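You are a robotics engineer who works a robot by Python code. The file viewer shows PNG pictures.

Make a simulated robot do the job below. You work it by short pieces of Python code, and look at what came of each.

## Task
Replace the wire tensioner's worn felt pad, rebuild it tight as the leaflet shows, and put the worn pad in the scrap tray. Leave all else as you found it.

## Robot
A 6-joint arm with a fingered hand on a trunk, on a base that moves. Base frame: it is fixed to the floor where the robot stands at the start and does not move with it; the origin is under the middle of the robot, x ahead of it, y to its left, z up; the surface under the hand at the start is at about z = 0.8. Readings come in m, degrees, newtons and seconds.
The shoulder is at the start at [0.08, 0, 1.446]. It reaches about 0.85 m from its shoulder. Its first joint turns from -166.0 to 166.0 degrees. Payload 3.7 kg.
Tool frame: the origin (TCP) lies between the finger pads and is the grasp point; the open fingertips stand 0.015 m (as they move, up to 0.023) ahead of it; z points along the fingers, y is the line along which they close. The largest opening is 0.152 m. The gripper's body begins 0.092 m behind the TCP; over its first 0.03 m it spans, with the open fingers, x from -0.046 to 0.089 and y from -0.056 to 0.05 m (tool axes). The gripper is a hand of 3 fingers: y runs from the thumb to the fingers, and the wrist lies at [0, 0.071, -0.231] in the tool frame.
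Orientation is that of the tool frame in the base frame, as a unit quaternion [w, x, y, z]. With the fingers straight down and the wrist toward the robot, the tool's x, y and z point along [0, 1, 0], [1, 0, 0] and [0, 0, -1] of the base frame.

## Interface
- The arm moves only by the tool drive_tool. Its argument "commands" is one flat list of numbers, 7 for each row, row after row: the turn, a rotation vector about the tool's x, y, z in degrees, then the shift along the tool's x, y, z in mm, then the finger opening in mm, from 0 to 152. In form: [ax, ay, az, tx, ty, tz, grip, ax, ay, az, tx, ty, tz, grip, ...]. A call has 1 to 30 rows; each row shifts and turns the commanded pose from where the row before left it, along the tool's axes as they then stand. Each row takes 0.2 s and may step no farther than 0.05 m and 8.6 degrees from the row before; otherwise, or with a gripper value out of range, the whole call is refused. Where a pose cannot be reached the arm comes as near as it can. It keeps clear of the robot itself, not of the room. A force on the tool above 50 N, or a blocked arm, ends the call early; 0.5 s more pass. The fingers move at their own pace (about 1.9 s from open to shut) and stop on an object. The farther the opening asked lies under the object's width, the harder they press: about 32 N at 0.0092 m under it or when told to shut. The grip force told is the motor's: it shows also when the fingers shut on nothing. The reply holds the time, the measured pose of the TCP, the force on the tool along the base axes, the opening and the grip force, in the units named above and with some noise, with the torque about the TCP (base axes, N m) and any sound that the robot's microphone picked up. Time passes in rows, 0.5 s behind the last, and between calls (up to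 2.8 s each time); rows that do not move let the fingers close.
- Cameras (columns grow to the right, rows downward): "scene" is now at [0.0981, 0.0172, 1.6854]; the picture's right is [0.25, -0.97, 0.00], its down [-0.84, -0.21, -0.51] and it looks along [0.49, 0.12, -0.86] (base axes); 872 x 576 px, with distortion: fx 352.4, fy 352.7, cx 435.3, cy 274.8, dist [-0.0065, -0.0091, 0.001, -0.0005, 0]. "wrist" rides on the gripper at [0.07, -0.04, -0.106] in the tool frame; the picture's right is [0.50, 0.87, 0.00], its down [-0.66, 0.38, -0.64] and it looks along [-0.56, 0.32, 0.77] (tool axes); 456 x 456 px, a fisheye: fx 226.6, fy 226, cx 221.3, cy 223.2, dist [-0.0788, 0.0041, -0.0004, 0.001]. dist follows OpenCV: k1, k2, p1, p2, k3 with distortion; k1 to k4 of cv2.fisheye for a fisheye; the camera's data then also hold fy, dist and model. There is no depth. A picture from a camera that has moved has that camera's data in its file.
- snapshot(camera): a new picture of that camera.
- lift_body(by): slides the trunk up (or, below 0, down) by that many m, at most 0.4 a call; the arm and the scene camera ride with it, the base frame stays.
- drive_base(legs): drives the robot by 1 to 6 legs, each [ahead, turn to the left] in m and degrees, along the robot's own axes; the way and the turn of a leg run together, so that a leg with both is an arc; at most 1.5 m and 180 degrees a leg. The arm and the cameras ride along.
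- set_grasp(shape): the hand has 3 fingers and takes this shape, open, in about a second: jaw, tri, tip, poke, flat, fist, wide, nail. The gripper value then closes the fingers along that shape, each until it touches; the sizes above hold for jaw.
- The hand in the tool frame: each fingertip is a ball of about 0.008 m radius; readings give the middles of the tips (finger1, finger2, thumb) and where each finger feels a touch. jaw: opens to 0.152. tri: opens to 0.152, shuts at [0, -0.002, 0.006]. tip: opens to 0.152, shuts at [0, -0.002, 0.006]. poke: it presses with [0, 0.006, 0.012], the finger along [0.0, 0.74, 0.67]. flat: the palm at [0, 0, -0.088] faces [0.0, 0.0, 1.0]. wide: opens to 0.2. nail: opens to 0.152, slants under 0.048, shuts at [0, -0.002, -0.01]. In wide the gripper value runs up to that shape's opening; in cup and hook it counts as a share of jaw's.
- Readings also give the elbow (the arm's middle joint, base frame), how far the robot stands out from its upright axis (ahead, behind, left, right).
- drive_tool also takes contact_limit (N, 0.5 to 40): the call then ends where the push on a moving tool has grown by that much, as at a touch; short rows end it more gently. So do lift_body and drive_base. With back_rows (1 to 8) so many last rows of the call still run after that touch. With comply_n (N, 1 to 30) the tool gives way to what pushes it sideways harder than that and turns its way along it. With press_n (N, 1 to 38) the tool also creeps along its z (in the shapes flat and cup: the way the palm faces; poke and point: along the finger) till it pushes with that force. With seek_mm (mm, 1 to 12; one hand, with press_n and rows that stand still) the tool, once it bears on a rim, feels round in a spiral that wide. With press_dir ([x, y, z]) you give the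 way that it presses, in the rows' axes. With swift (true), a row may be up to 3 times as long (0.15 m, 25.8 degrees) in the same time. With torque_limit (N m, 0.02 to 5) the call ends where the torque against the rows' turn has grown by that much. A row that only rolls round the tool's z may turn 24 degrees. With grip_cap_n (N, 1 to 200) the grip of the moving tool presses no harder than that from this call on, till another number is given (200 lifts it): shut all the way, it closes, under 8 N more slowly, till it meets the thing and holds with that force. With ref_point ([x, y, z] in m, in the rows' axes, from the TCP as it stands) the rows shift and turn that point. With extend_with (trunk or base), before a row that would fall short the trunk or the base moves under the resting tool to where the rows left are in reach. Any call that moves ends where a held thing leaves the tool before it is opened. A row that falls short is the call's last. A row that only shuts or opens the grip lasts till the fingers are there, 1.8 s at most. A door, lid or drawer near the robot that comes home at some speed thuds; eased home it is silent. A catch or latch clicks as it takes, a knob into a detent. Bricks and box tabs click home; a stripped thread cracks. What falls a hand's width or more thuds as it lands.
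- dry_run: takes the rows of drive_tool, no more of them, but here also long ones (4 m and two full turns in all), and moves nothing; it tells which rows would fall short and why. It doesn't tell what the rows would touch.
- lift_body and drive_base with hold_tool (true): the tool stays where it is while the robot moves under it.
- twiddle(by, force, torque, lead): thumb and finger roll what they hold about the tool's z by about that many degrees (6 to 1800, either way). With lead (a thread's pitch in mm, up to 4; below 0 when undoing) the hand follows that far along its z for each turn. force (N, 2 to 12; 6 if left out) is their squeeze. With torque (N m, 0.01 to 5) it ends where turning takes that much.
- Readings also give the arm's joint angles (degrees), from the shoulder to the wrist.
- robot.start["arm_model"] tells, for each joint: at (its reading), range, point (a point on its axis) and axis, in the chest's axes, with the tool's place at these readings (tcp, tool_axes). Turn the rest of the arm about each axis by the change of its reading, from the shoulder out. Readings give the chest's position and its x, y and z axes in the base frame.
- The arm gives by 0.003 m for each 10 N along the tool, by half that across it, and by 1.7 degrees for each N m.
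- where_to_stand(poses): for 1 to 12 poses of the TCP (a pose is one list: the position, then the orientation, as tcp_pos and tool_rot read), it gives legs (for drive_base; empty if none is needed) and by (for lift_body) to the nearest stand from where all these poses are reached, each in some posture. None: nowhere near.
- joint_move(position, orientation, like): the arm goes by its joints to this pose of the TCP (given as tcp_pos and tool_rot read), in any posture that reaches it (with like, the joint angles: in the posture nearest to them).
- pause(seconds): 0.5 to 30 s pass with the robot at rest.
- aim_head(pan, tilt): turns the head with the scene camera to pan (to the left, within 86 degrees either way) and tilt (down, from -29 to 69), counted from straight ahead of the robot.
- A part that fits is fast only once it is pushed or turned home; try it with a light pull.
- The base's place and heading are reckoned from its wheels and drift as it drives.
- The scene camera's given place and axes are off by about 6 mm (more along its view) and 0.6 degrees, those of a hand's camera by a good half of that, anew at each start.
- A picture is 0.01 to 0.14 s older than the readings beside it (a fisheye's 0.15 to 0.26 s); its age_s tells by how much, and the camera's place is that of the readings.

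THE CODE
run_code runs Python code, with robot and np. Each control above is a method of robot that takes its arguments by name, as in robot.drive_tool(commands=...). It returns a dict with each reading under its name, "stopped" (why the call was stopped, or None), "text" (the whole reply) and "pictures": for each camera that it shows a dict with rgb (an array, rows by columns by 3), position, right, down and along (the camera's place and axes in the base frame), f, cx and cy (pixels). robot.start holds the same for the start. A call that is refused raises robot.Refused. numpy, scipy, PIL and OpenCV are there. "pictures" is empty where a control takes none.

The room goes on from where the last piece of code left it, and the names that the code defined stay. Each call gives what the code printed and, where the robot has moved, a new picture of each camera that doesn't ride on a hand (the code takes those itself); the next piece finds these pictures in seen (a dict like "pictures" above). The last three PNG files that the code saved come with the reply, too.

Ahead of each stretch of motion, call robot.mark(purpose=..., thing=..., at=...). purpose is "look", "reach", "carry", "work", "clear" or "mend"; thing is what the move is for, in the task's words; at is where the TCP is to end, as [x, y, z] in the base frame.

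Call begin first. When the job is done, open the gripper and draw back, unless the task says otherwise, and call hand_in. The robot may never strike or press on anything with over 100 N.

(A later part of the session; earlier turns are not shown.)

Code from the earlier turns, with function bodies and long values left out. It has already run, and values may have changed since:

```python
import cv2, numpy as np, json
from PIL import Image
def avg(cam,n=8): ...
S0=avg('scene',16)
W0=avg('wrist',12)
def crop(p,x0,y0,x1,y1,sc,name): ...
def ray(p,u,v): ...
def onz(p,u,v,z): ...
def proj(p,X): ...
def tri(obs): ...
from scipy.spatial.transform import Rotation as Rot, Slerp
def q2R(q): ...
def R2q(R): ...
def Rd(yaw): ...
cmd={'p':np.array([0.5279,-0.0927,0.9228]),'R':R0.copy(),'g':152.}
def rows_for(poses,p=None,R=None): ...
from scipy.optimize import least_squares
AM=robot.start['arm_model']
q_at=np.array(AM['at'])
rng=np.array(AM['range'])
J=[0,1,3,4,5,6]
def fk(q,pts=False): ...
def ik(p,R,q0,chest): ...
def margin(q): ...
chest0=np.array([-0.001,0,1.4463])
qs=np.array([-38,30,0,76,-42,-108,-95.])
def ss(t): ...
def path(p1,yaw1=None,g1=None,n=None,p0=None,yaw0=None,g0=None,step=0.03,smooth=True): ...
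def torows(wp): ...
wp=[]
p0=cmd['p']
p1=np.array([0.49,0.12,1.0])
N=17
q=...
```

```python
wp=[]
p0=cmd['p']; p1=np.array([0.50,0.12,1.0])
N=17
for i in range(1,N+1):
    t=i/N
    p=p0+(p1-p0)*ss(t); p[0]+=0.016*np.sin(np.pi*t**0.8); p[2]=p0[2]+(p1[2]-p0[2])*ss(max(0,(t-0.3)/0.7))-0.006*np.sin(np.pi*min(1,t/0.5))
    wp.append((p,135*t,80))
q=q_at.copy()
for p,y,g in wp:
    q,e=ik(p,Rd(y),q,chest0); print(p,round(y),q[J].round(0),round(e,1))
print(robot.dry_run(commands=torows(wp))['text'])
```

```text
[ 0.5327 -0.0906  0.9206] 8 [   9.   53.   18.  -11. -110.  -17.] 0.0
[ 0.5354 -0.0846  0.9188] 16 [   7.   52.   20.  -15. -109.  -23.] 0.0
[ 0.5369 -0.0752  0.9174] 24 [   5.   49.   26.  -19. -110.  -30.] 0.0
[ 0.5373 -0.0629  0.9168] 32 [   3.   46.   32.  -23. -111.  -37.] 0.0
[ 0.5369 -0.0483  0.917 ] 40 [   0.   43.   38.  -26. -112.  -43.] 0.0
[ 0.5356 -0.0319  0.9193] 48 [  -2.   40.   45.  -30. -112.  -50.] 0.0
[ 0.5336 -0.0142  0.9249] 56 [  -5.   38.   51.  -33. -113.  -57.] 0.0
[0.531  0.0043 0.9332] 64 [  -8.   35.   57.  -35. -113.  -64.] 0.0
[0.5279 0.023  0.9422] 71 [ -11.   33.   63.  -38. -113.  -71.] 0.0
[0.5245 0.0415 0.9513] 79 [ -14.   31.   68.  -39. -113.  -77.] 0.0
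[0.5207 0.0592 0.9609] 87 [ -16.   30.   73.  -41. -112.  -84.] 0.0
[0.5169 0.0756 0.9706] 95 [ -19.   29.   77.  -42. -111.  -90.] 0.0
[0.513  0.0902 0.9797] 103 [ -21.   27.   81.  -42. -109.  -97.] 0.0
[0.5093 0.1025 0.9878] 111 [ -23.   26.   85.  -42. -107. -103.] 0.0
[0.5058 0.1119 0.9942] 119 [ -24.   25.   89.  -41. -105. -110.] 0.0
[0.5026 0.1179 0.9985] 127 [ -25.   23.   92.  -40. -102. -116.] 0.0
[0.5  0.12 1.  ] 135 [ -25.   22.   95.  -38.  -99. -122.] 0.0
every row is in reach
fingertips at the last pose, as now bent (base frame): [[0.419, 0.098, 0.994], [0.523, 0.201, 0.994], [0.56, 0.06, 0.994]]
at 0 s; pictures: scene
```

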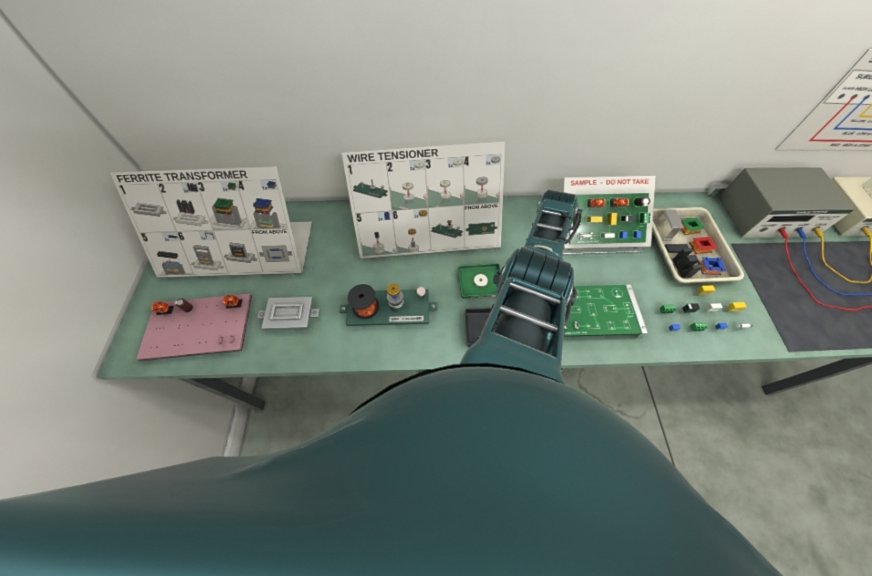

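```python
last={}
def show(r):
    last['r']=r
    ks=['stopped','clock','tcp_pos','tool_rot','wrist_force','ft_torque','finger_gap','finger_force','fingertips','joint angles','chest position']
    known=set(ks)|{'text','pictures','shape','elbow','trunk travel left (down, up)','robot x, y, heading','stands out','chest axes','head pan, tilt'}
    print('; '.join(f"{k}: {r.get(k)}" for k in ks))
    ex={k:v for k,v in r.items() if k not in known}
    if ex: print('  extra',ex)
def go(wp,sync=False,**kw):
    r=robot.drive_tool(commands=torows(wp),**kw)
    cmd['p']=np.array(wp[-1][0]); cmd['yaw']=wp[-1][1]; cmd['R']=Rd(cmd['yaw']); cmd['g']=wp[-1][2]
    if r['stopped'] or sync:
        cmd['p']=np.array(r['tcp_pos']); print('SYNC to measured')
    show(r); return r
robot.mark(purpose='reach',thing="wire tensioner's nut",at=[0.49,0.228,0.88])
r=robot.set_grasp(shape='tip'); show(r)
r=go(wp); print(r['text'])
W1=avg('wrist',8); S1=avg('scene',8)
crop(W1,0,0,456,456,2.4,'a.png')
```

```text
stopped: None; clock: 0.9; tcp_pos: [0.5279, -0.0927, 0.9228]; tool_rot: [0.0, 0.707, 0.707, 0.0]; wrist_force: [-0.8, 0.0, -0.5]; ft_torque: [-0.01, 0.03, 0.01]; finger_gap: 0.1519; finger_force: 0.1; fingertips: [[0.0722, 0.042, 0.0061], [-0.0729, 0.0424, 0.0057], [0.0002, -0.0849, 0.0058]]; joint angles: [10.1, 49.6, 0.0, 26.2, -7.2, -115.2, -10.9]; chest position: [-0.001, 0.0001, 1.4463]
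stopped: None; clock: 4.8; tcp_pos: [0.5003, 0.12, 1.0009]; tool_rot: [-0.001, -0.382, 0.924, -0.002]; wrist_force: [-0.1, -0.2, 0.7]; ft_torque: [0.0, -0.01, 0.0]; finger_gap: 0.079; finger_force: 0.0; fingertips: [[0.0413, 0.0236, 0.0053], [-0.0423, 0.0237, 0.0067], [0.0005, -0.0479, 0.0057]]; joint angles: [-24.9, 21.7, 0.0, 95.5, -37.9, -98.9, -122.4]; chest position: [-0.0012, -0.0001, 1.4463]
  extra {"joints allow a turn about the tool's z of": [30.0, -50.0]}
clock: 4.8
tcp_pos: [0.5003, 0.12, 1.0009]
tool_rot: [-0.001, -0.382, 0.924, -0.002]
wrist_force: [-0.1, -0.2, 0.7]
ft_torque: [0.0, -0.01, 0.0]
finger_gap: 0.079
finger_force: 0.0
shape: tip
fingertips: [[0.0413, 0.0236, 0.0053], [-0.0423, 0.0237, 0.0067], [0.0005, -0.0479, 0.0057]]
joint angles: [-24.9, 21.7, 0.0, 95.5, -37.9, -98.9, -122.4]
elbow: [0.2242, 0.0678, 1.1421]
joints allow a turn about the tool's z of: [30.0, -50.0]
trunk travel left (down, up): [-0.807, 0.033]
robot x, y, heading: [-0.0014, 0.0016, 0.1]
stands out: [0.564, 0.268, 0.304, 0.304]
chest position: [-0.0012, -0.0001, 1.4463]
chest axes: [[1.0, 0.0, 0.0001], [0.0, 1.0, 0.0001], [-0.0001, -0.0001, 1.0]]
head pan, tilt: [14.2, 59.5]
at 5 s; pictures: scene, a.png
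```

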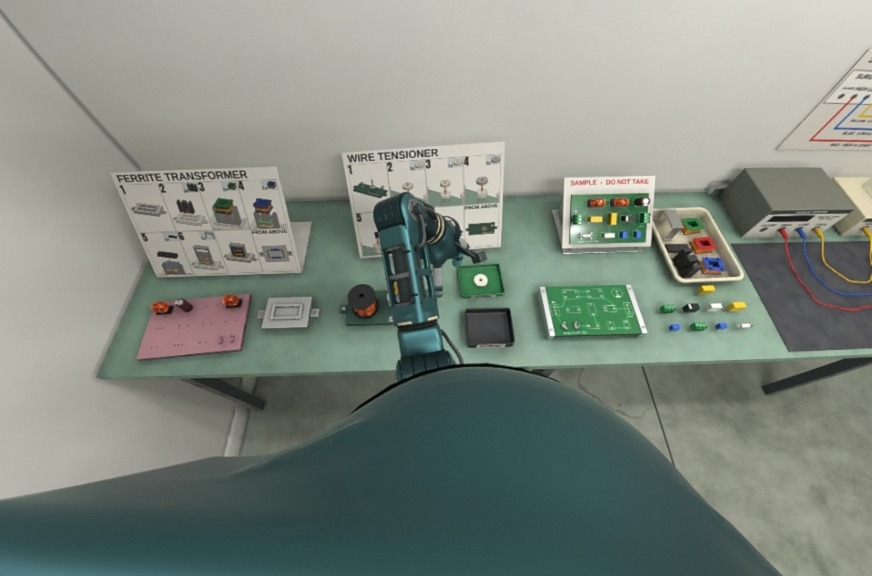

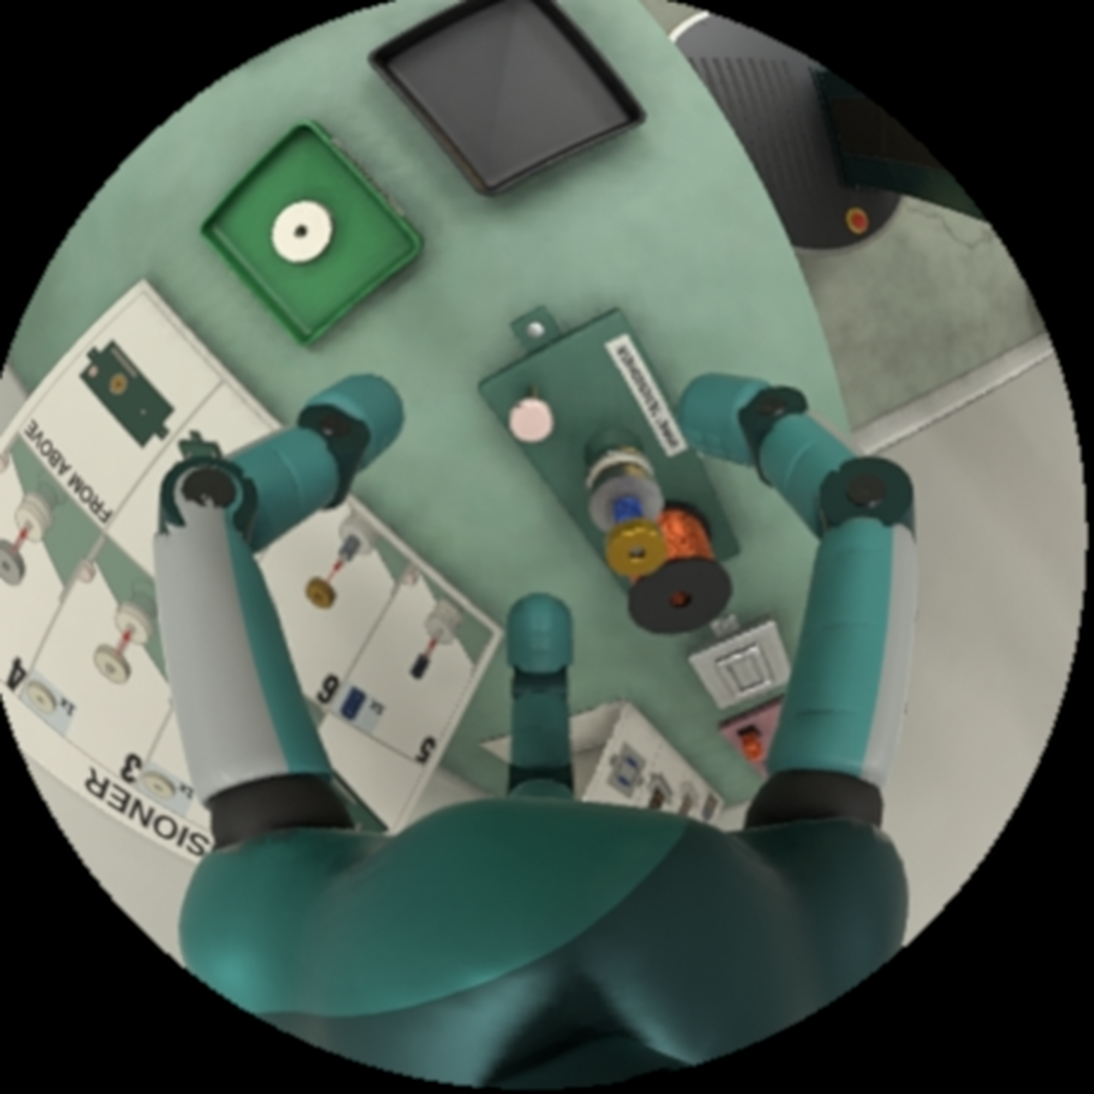

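```python
crop(W1,205,155,315,270,9,'a.png'); crop(S1,450,255,530,355,10,'b.png')
crop(np.ascontiguousarray(W1['rgb'][::-1,::-1]),236,90,456,350,4.5,'c.png')
def cen(p,u,v,mask,r=20):
    im=p['rgb'].astype(float); m=mask(im); 
    n,l=cv2.connectedComponents(m.astype(np.uint8)); 
    ys,xs=np.nonzero(m); i=np.argmin((xs-u)**2+(ys-v)**2); mm=(l==l[ys[i],xs[i]]).astype(np.uint8)
    c=max(cv2.findContours(mm,cv2.RETR_EXTERNAL,cv2.CHAIN_APPROX_NONE)[0],key=len); e=cv2.fitEllipse(c); return e
white=lambda im:(im[...,0]>175)&(im[...,2]>150)
brass=lambda im:(im[...,0]-im[...,2]>55)&(im[...,1]-im[...,2]>45)&(im[...,0]>im[...,1])&(im[...,0]<im[...,1]*1.45)
e0=cen(W0,344,108,white); e1=cen(W1,126,96,white); es=cen(S1,480,280,white); print(e0,e1,es)
print(tri([(W0,*e0[0]),(W1,*e1[0])])); print(tri([(W0,*e0[0]),(W1,*e1[0]),(S1,*es[0])]))
n1=cen(W1,265,228,brass); ns=cen(S0,393,289,brass); print(n1,ns); print(tri([(W1,*n1[0]),(S0,*ns[0])]))
```

```text
((343.203125, 108.52601623535156), (26.391817092895508, 30.577070236206055), 160.31094360351562) ((125.34584045410156, 96.03453826904297), (21.74142837524414, 24.932933807373047), 38.60396957397461) ((480.341552734375, 279.65814208984375), (10.988147735595703, 12.410453796386719), 105.39476013183594)
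(array([0.6221, 0.0282, 0.7891]), [array([-0.76, -1.29]), array([-1.14,  0.08])])
(array([0.6127, 0.0228, 0.8094]), [array([-0.14,  0.59]), array([-2.39, -3.61]), array([-2.76, -0.02])])
((264.7872009277344, 228.0951385498047), (21.386913299560547, 23.833026885986328), 64.37982177734375) ((392.9781494140625, 288.9453125), (10.32354736328125, 11.793397903442383), 84.34861755371094)
(array([0.4742, 0.2211, 0.9117]), [array([-0.17,  0.3 ]), array([0.05, 0.16])])
at 5 s; pictures: a.png, b.png, c.png
```

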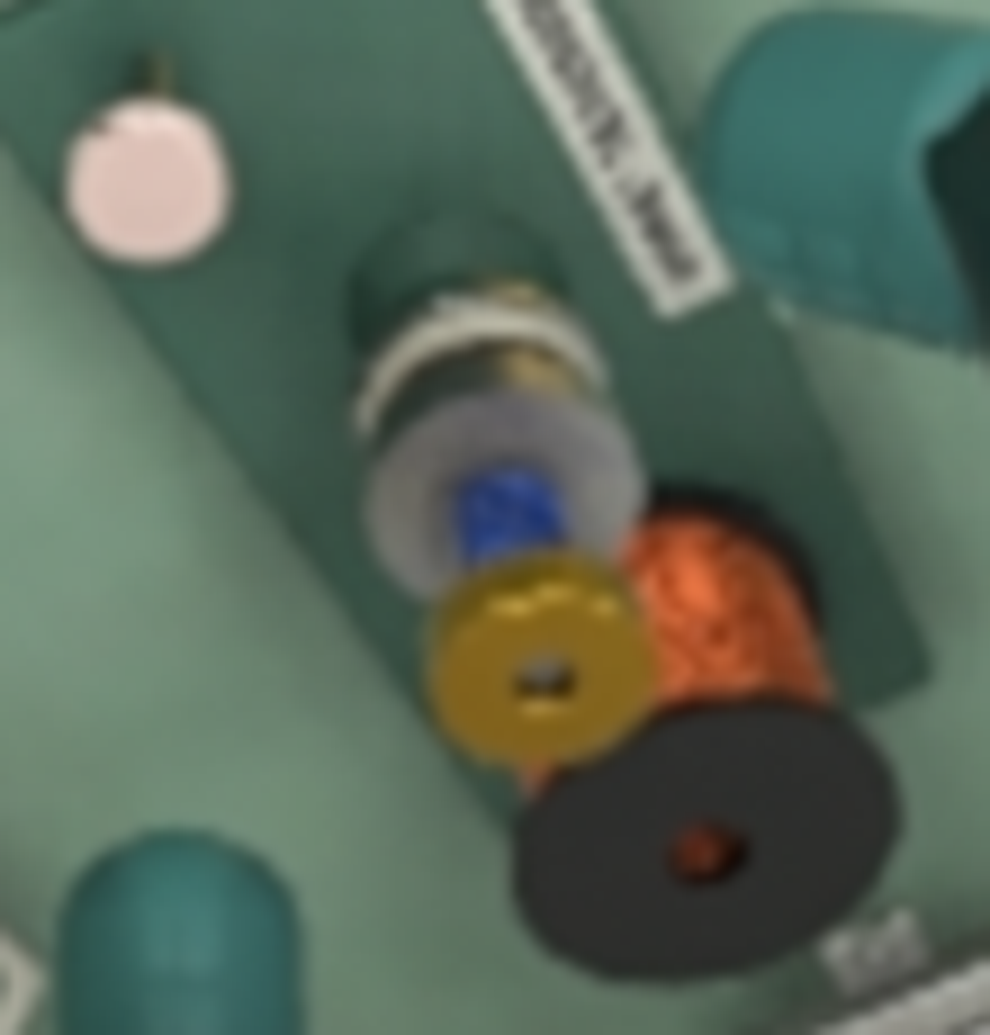

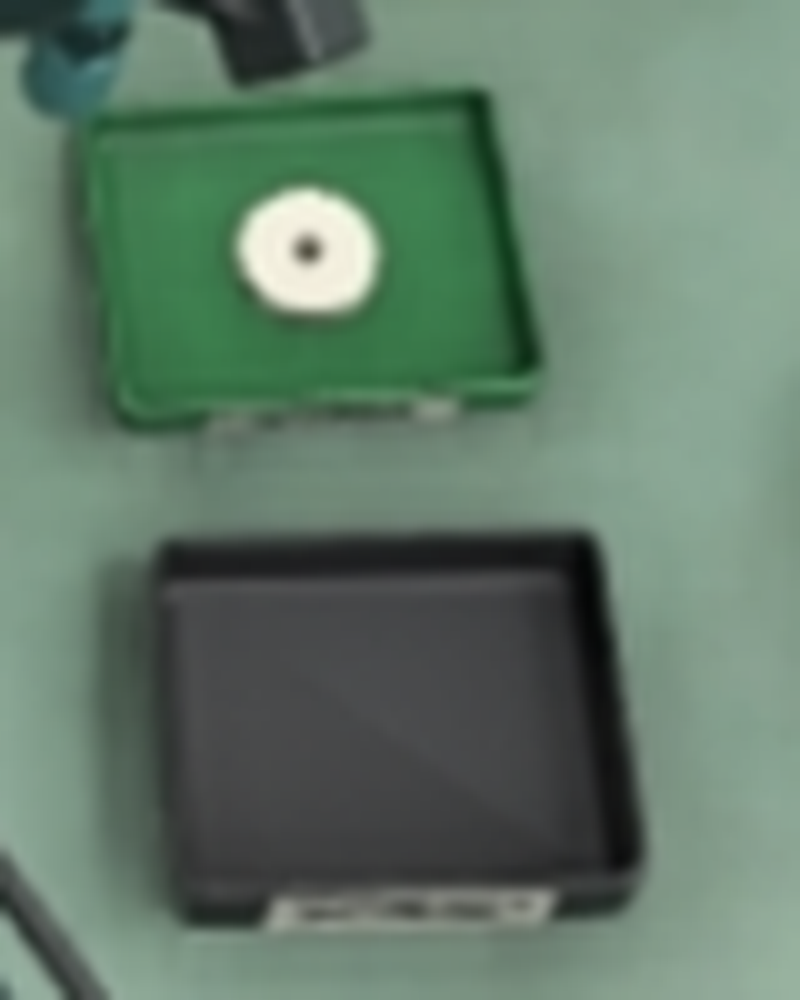

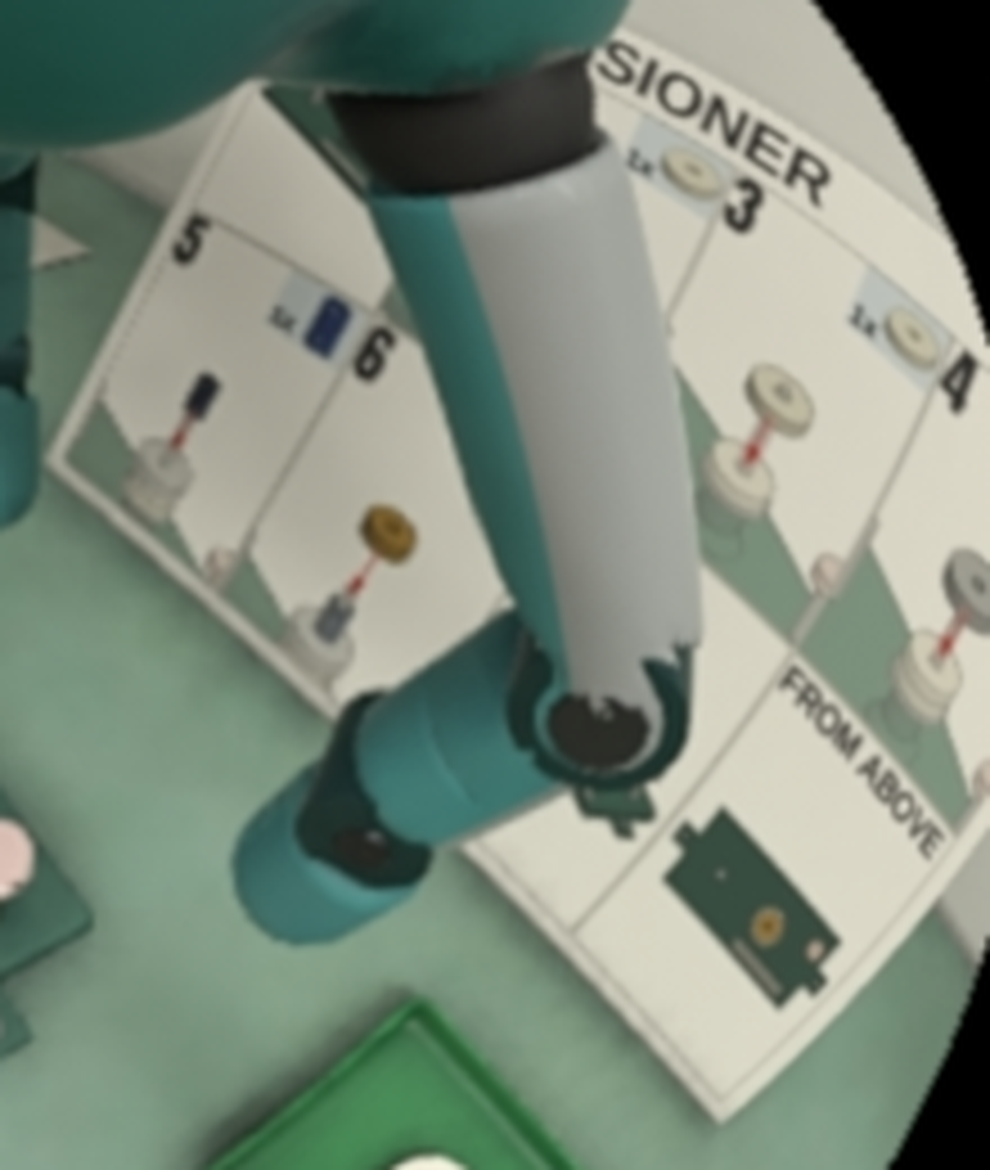

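```python
r=robot.lift_body(by=-0.06); show(r)
cmd['p']=cmd['p']+[0,0,-0.06]
W2=avg('wrist',12); S2=avg('scene',12)
crop(W2,0,0,456,456,2.4,'a.png')
u,v=proj(W2,[0.474,0.221,0.87]).astype(int); crop(W2,u-55,v-60,u+55,v+60,9,'b.png')
u,v=proj(S2,[0.45,0.0,0.81]).astype(int); crop(S2,u-40,v-60,u+40,v+30,11,'c.png')
```

```text
stopped: None; clock: 6.1; tcp_pos: [0.5001, 0.1209, 0.9421]; tool_rot: [0.0, -0.381, 0.925, -0.002]; wrist_force: [0.2, -0.1, -0.5]; ft_torque: [0.02, 0.04, -0.03]; finger_gap: 0.079; finger_force: 0.1; fingertips: [[0.0413, 0.0236, 0.0053], [-0.0423, 0.0237, 0.0067], [0.0005, -0.0479, 0.0057]]; joint angles: [-24.8, 21.8, 0.0, 95.5, -37.9, -98.9, -122.3]; chest position: [-0.0005, -0.0002, 1.3868]
at 6 s; pictures: scene, a.png, b.png, c.png
```

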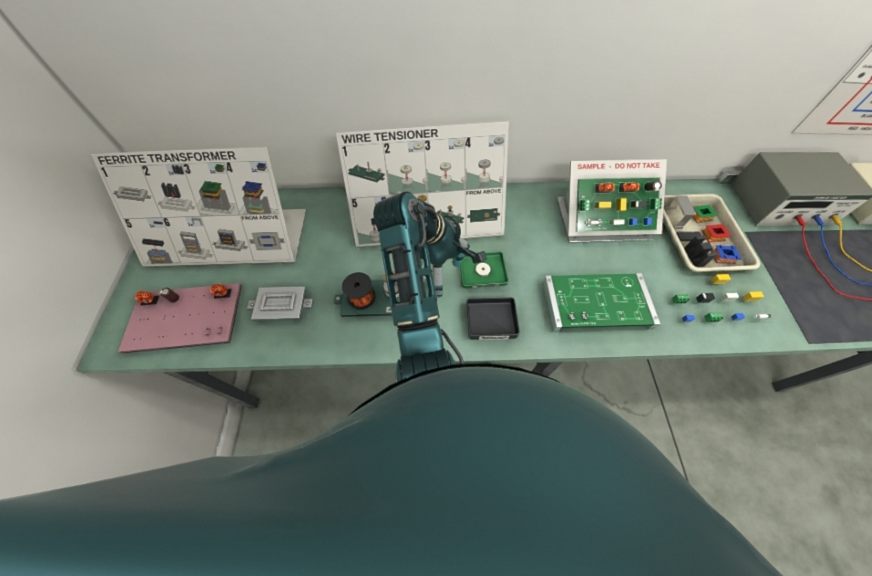

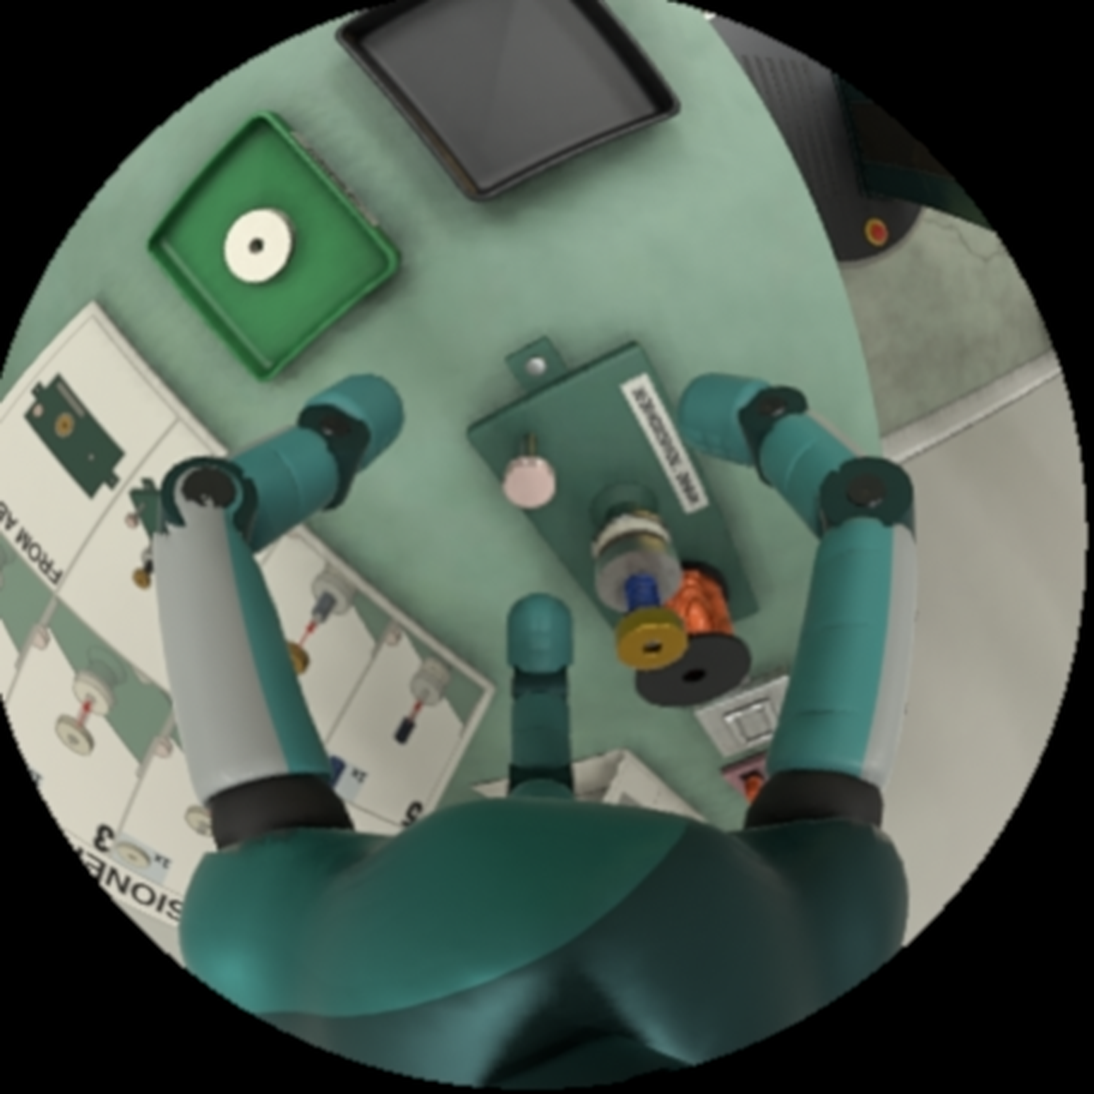

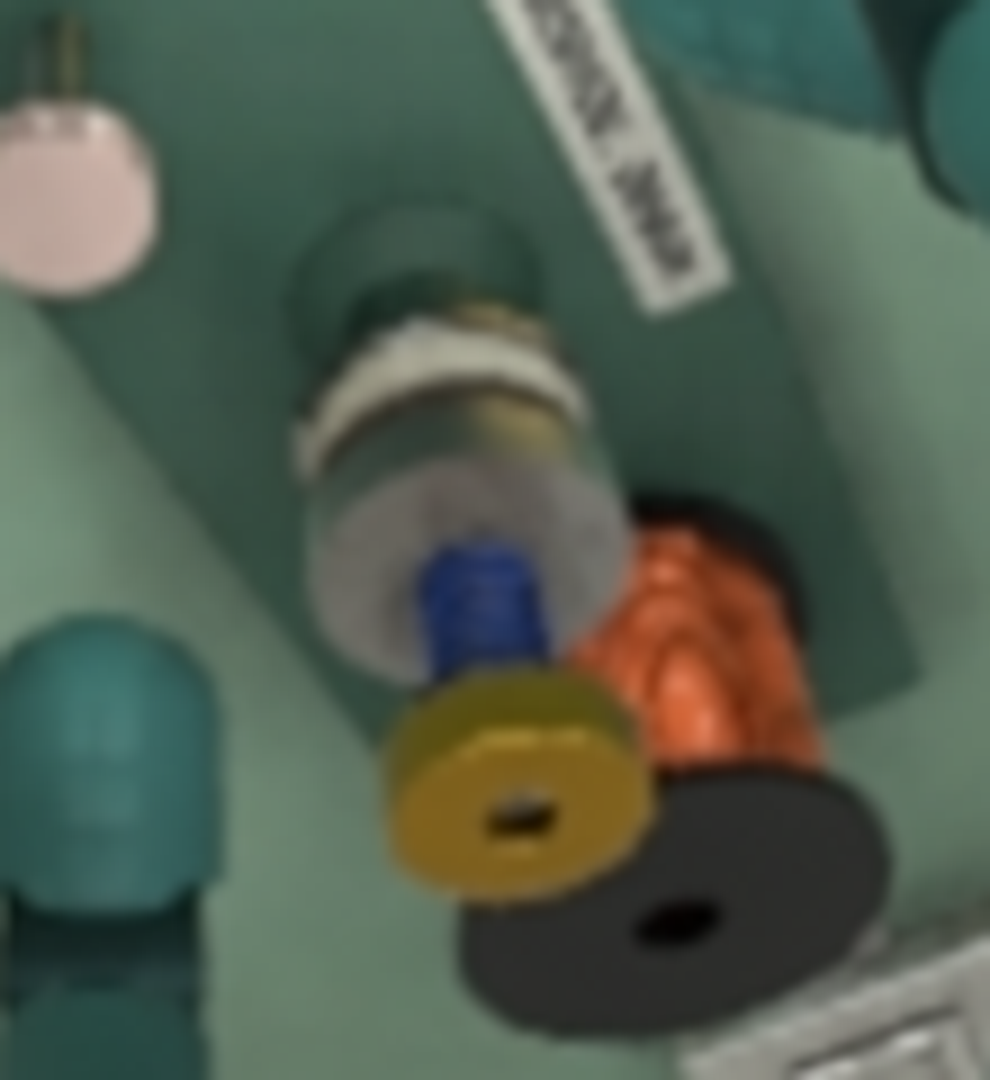

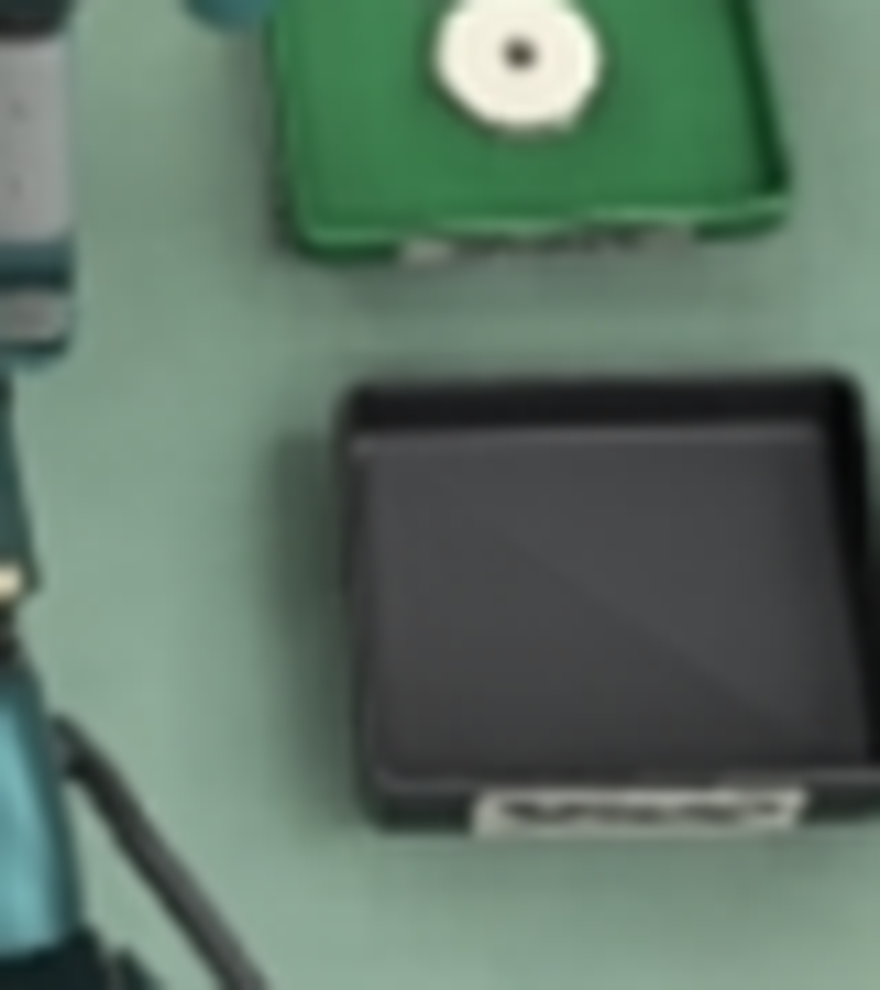

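```python
from PIL import ImageDraw
def sheet(items,name,r=12,sc=10,cols=6):
    n=len(items); W_=(2*r+1)*sc; im=Image.new('RGB',(cols*(W_+4),((n+cols-1)//cols)*(W_+4)))
    for i,(lab,p,u,v) in enumerate(items):
        M=np.array([[1/sc,0,u-(W_-1)/2/sc],[0,1/sc,v-(W_-1)/2/sc]])
        c=cv2.warpAffine(p['rgb'],M,(W_,W_),flags=cv2.INTER_CUBIC|cv2.WARP_INVERSE_MAP)
        t=Image.fromarray(c); d=ImageDraw.Draw(t); m=(W_-1)/2
        d.line([(m-6,m),(m+6,m)],fill='red'); d.line([(m,m-6),(m,m+6)],fill='red'); d.text((2,2),f"{lab} {u:.1f},{v:.1f}",fill='yellow')
        im.paste(t,((i%cols)*(W_+4),(i//cols)*(W_+4)))
    im.save(name)
k=lambda x,y:(x/2.4-.5+.5/2.4,y/2.4-.5+.5/2.4)
PIC=dict(W0=W0,W1=W1,W2=W2,S0=S0,S1=S1,S2=S2)
F={
'pad':dict(W0=(343.8,108.6),W1=k(301,231),W2=k(256,245),S1=(480.3,279.4),S2=(483,268.5)),
'pin':dict(W1=k(531,421),W2=k(529,484),S0=(420.6,290.6)),
'screw':dict(W1=k(536,329),W2=k(536,367),S0=(433,305.7)),
'spool':dict(W1=k(681,599),W2=k(693,675),S0=(360.8,295.5),S2=(355,283)),
'nut':dict(W1=k(637,552),W2=k(653,648),S0=(392.9,288.4)),
'dot':dict(W0=(424.5,184.7),W1=k(118,384),W2=k(64,425),S1=(484,228),S2=(487,213.5)),
'lr':dict(W0=(380.5,185.5),W1=k(145,279),W2=k(93,301),S1=(500.5,246.8),S2=(505,236)),
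'll':dict(W1=k(504,630),W2=k(495,689),S0=(359.8,257.7),S2=(355,246)),
}
it=[(f+' '+c,PIC[c],*uv) for f in F for c,uv in F[f].items()]
sheet(it[:18],'a.png',r=9); sheet(it[18:],'b.png',r=9)
```

```text
at 6 s; pictures: a.png, b.png
```

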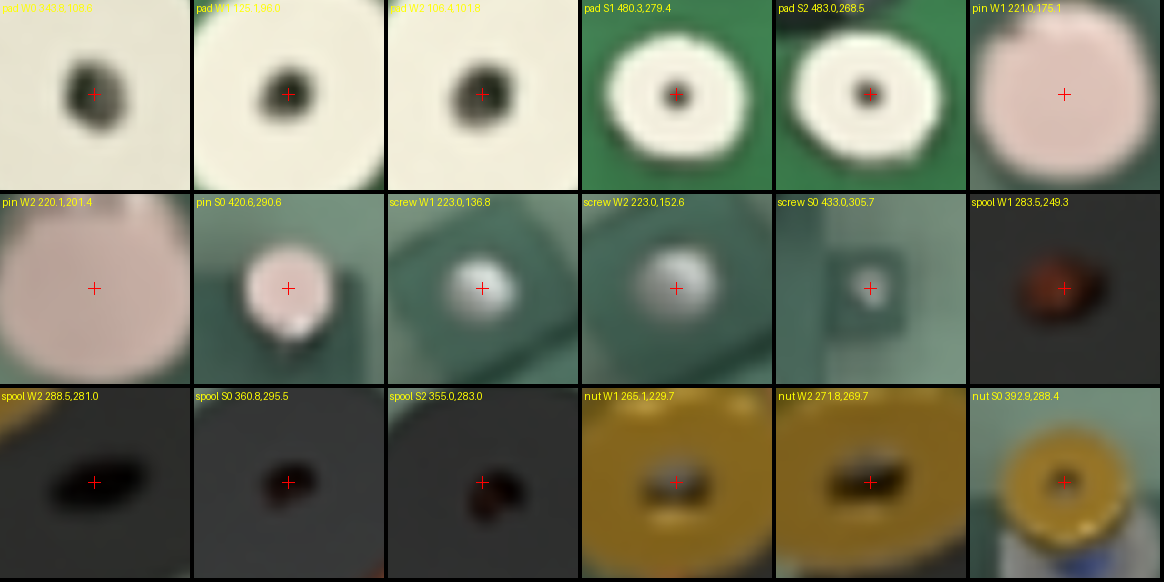

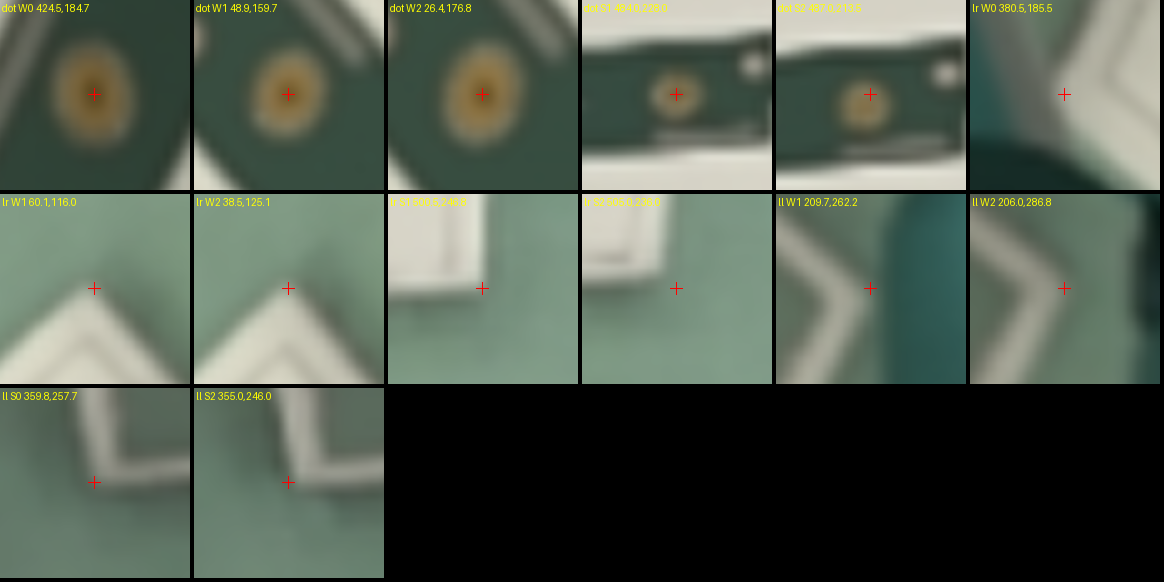

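```python
def adj(f,c,du,dv): u,v=F[f][c]; F[f][c]=(u+du,v+dv)
adj('pad','W0',.1,.1);adj('pad','W1',-.2,.1);adj('pad','W2',0,.1);adj('pad','S2',-.2,0)
adj('pin','W1',-.2,-.2);adj('pin','W2',0,-.3);adj('screw','W1',-.2,0);adj('screw','W2',-.2,-.3);adj('screw','S0',-.2,-.1)
adj('spool','W1',-.2,.1);adj('spool','W2',.3,.3);adj('spool','S0',0,.2);adj('spool','S2',1.3,1.2)
adj('nut','W1',0,.1);adj('nut','W2',-.2,-.2);adj('nut','S0',0,.2)
adj('dot','S2',-.6,1.1);adj('lr','W0',-.8,0);adj('lr','W1',-.3,-.3);adj('lr','W2',0,-.3);adj('lr','S1',.2,.1);adj('lr','S2',-1.2,-1.2)
adj('ll','W1',.2,1.1);adj('ll','W2',.2,-.2);adj('ll','S0',.2,.4);adj('ll','S2',.9,.4)
def corr(p,d):
    q=dict(p); R=np.array([p['right'],p['down'],p['along']]).T
    U,_,Vt=np.linalg.svd(R); R=U@Vt
    q['position']=p['position']+R@d[:3]; R=R@Rot.from_rotvec(d[3:]).as_matrix()
    q['right'],q['down'],q['along']=R.T; return q
def BA(extra=None):
    names=list(F); X0=[tri([(PIC[c],*uv) for c,uv in F[f].items()])[0] for f in names]
    def res(x):
        dw,ds=x[:6],x[6:12]; P={c:corr(PIC[c],dw if c[0]=='W' else ds) for c in PIC}; o=[]
        for i,f in enumerate(names):
            for c,uv in F[f].items(): o+=list((proj(P[c],x[12+3*i:15+3*i])-uv)/0.4)
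        o+=list(dw[:3]/0.0025)+list(dw[3:]/np.radians(.3))+list(ds[:3]/0.005)+list(ds[3:]/np.radians(.5))
        if extra: o+=list(extra(dw,{f:x[12+3*i:15+3*i] for i,f in enumerate(names)}))
        return np.array(o)
    r=least_squares(res,np.r_[np.zeros(12),np.ravel(X0)],x_scale=0.001)
    C=np.sqrt(np.diag(np.linalg.inv(r.jac.T@r.jac)))
    print('rms',np.sqrt(np.mean(r.fun**2)),'dw',r.x[:3]*1000,np.degrees(r.x[3:6]),'sd',C[:3]*1000,'ds',r.x[6:9]*1000,np.degrees(r.x[9:12]))
    X={f:r.x[12+3*i:15+3*i] for i,f in enumerate(names)}
    for i,f in enumerate(names): print(f,X[f],C[12+3*i:15+3*i]*1000)
    return r.x[:6],r.x[6:12],X
DW,DS,X=BA()
print([robot.snapshot(camera='wrist')['pictures']['wrist']['position'] for i in range(3)])
```

```text
rms 1.9252515023043764 dw [ 2.5535  1.7465 -0.5551] [ 0.3911 -0.6087 -0.1921] sd [0.8022 1.6527 1.8968] ds [0.463  6.0394 4.2734] [ 0.3616 -0.5519 -0.3539]
pad [0.6159 0.0252 0.8042] [2.0712 0.7799 4.3582]
pin [0.5161 0.1723 0.8489] [1.0283 1.5401 3.6019]
screw [0.5037 0.1363 0.8028] [0.8877 1.3119 4.3602]
spool [0.4534 0.3146 0.8671] [1.4862 1.9086 3.0386]
nut [0.476 0.23  0.905] [1.1364 1.5913 2.8869]
dot [0.7687 0.048  0.8499] [3.1349 1.4503 3.429 ]
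lr [ 0.7529 -0.0121  0.7944] [3.7554 1.3638 4.4196]
ll [0.6029 0.3889 0.7988] [2.1969 2.6242 3.6921]
[array([0.4798, 0.0422, 1.047 ]), array([0.4798, 0.0422, 1.047 ]), array([0.4798, 0.0422, 1.047 ])]
at 6 s; pictures: none, as the robot has not moved
```

```python
for f in F: print(f,{c:np.round(proj(corr(PIC[c],DW if c[0]=='W' else DS),X[f])-uv,1) for c,uv in F[f].items()})
def overlay(p,circles,x0,y0,x1,y1,sc,name,pts=[]):
    im=Image.fromarray(p['rgb']).crop((x0,y0,x1,y1)).resize((int((x1-x0)*sc),int((y1-y0)*sc)),Image.LANCZOS); d=ImageDraw.Draw(im)
    T=lambda uv:((uv[0]+.5-x0)*sc,(uv[1]+.5-y0)*sc)
    for c in circles:
        C,r,col=c[:3]; C=np.array(C)
        if len(c)>3 and c[3]=='ball':
            w=C-p['position']; w/=np.linalg.norm(w); a=np.cross(w,[0,0,1.]); a/=np.linalg.norm(a); b=np.cross(w,a)
        else: a,b=np.array([1.,0,0]),np.array([0,1.,0])
        for t in np.linspace(0,2*np.pi,72):
            x,y=T(proj(p,C+r*(np.cos(t)*a+np.sin(t)*b))); d.ellipse([x-1,y-1,x+1,y+1],fill=col)
    for P,col in pts:
        x,y=T(proj(p,P)); d.line([(x-5,y),(x+5,y)],fill=col); d.line([(x,y-5),(x,y+5)],fill=col)
    im.save(name)
r=last['r']; Rt=q2R(r['tool_rot']); tips=[np.array(r['tcp_pos'])+Rt@np.array(t) for t in r['fingertips']]
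overlay(W2,[(t,0.008,'red','ball') for t in tips],110,130,350,310,5,'a.png')
overlay(corr(W2,DW),[(t,0.008,'red','ball') for t in tips],110,130,350,310,5,'b.png')
```

```text
pad {'W0': array([-0.2, -0.3]), 'W1': array([-0.6, -1.2]), 'W2': array([-0.2,  1.1]), 'S1': array([-0.1,  0.4]), 'S2': array([-0.3,  0.4])}
pin {'W1': array([-1.1, -0. ]), 'W2': array([0.9, 0. ]), 'S0': array([0. , 0.1])}
screw {'W1': array([-0.8,  0. ]), 'W2': array([ 0.7, -0.1]), 'S0': array([-0.2, -0.2])}
spool {'W1': array([-1.7,  1.2]), 'W2': array([ 1.5, -0.8]), 'S0': array([0.1, 0.1]), 'S2': array([0.2, 0.4])}
nut {'W1': array([-1.5,  0.8]), 'W2': array([ 1.4, -0.6]), 'S0': array([ 0.2, -0. ])}
dot {'W0': array([ 0.5, -0.2]), 'W1': array([-1. , -1.8]), 'W2': array([1.3, 1. ]), 'S1': array([ 0.2, -0.5]), 'S2': array([ 0.2, -0.3])}
lr {'W0': array([0.1, 0.9]), 'W1': array([-0.2, -1.6]), 'W2': array([1.2, 1.4]), 'S1': array([-0.3, -0.2]), 'S2': array([-0.2,  0.1])}
ll {'W1': array([-2.1, -0. ]), 'W2': array([ 2.1, -0.1]), 'S0': array([-0.1, -0.3]), 'S2': array([ 0.1, -0.1])}
at 6 s; pictures: a.png, b.png
```

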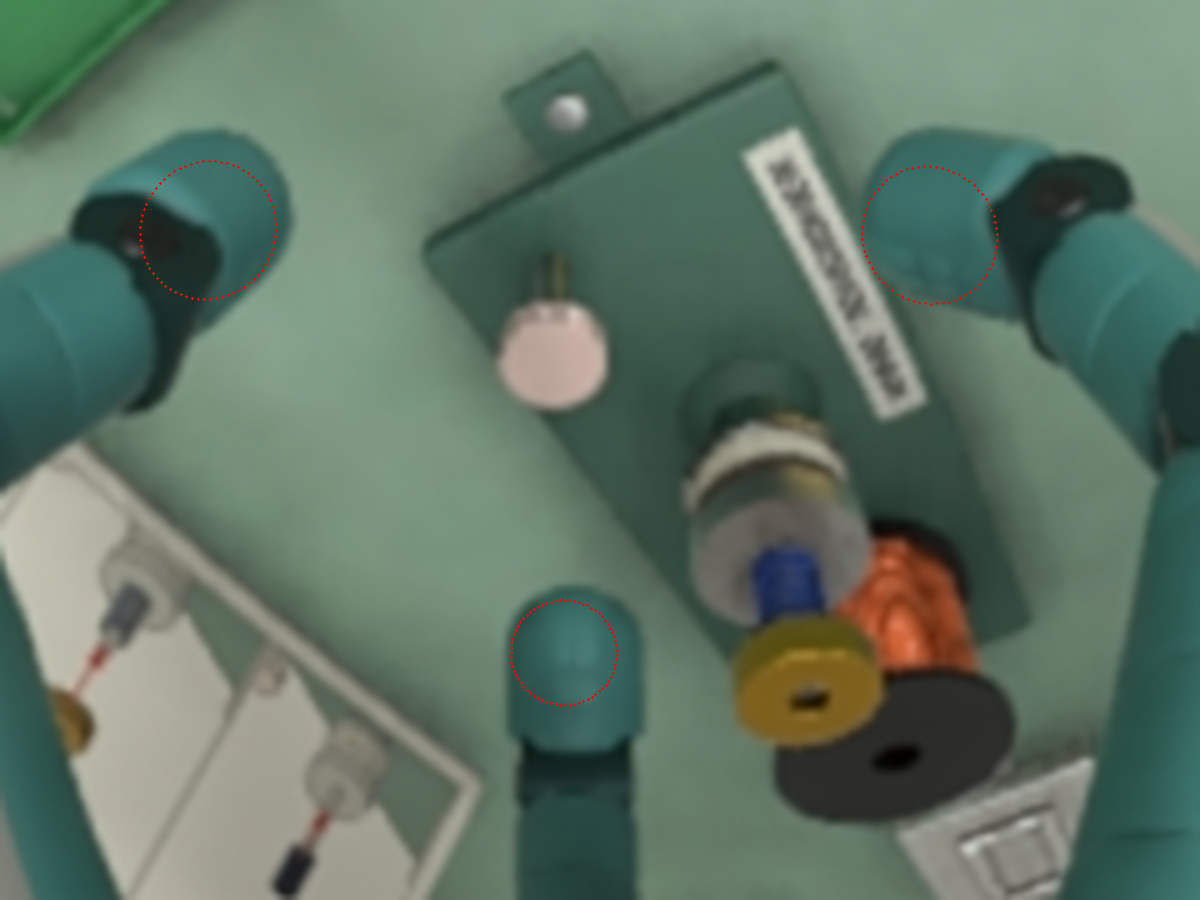

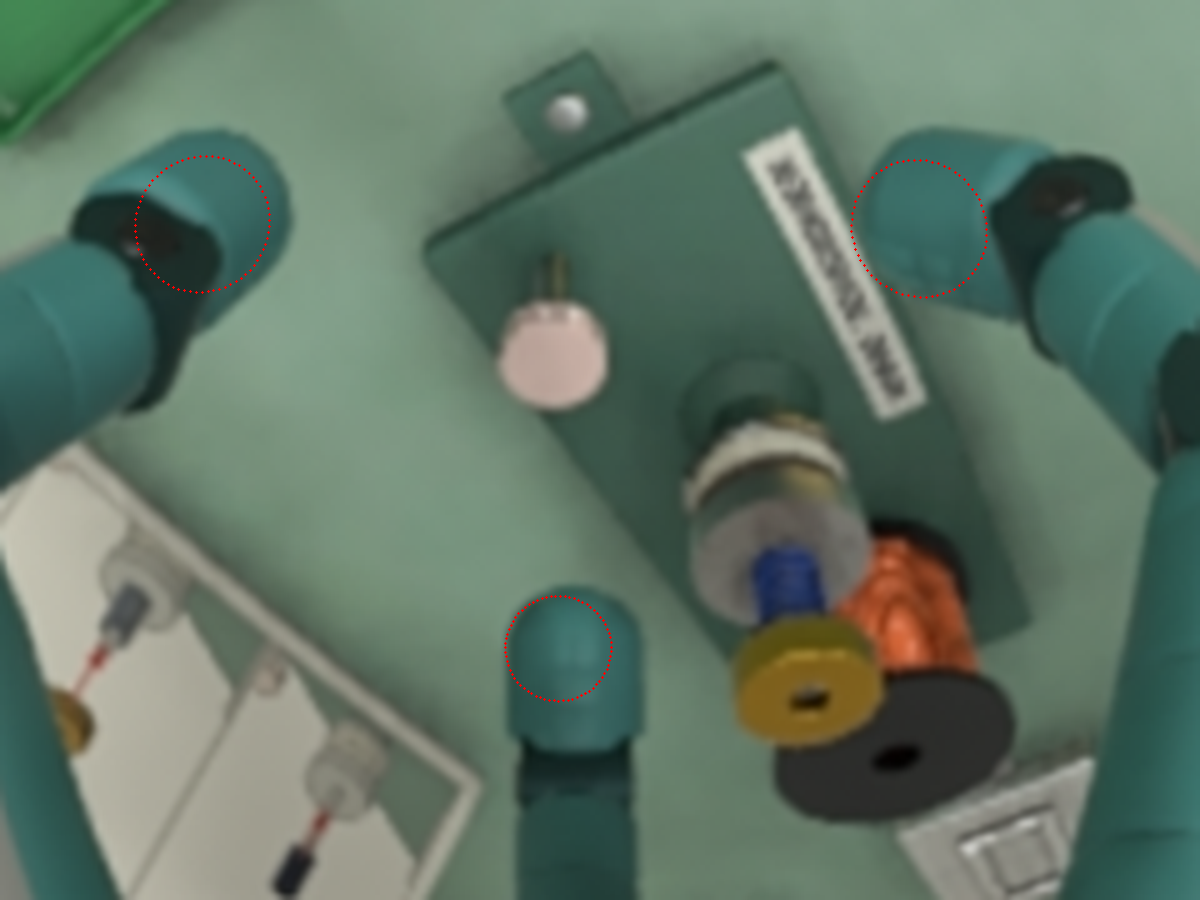

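```python
W2b=avg('wrist',12); print(W2b['position'],W2['position'],W2b['right'],W2['right'],W2b['along'],W2['along'],W2b['age_s'])
it=[(f+' W2b',W2b,*F[f]['W2']) for f in F]
sheet(it,'a.png',r=9)
g=lambda p:cv2.cvtColor(p['rgb'],cv2.COLOR_RGB2GRAY)
pts=np.float32([F[f]['W2'] for f in F]).reshape(-1,1,2)
n,st,_=cv2.calcOpticalFlowPyrLK(g(W2),g(W2b),pts,None,winSize=(15,15),maxLevel=1); print((n-pts).reshape(-1,2))
```

```text
[0.4798 0.0422 1.047 ] [0.4798 0.0422 1.047 ] [-0.9646  0.2639 -0.0015] [-0.9646  0.2639 -0.0015] [ 0.1703  0.6182 -0.7673] [ 0.1703  0.6182 -0.7673] 0.226
[[-0.0019 -0.0019]
 [ 0.0502 -0.0163]
 [ 0.0063 -0.0036]
 [-0.0169 -0.0065]
 [-0.0103 -0.0095]
 [ 0.001  -0.0095]
 [-0.0092  0.0353]
 [-0.0101  0.0227]]
at 6 s; pictures: a.png
```

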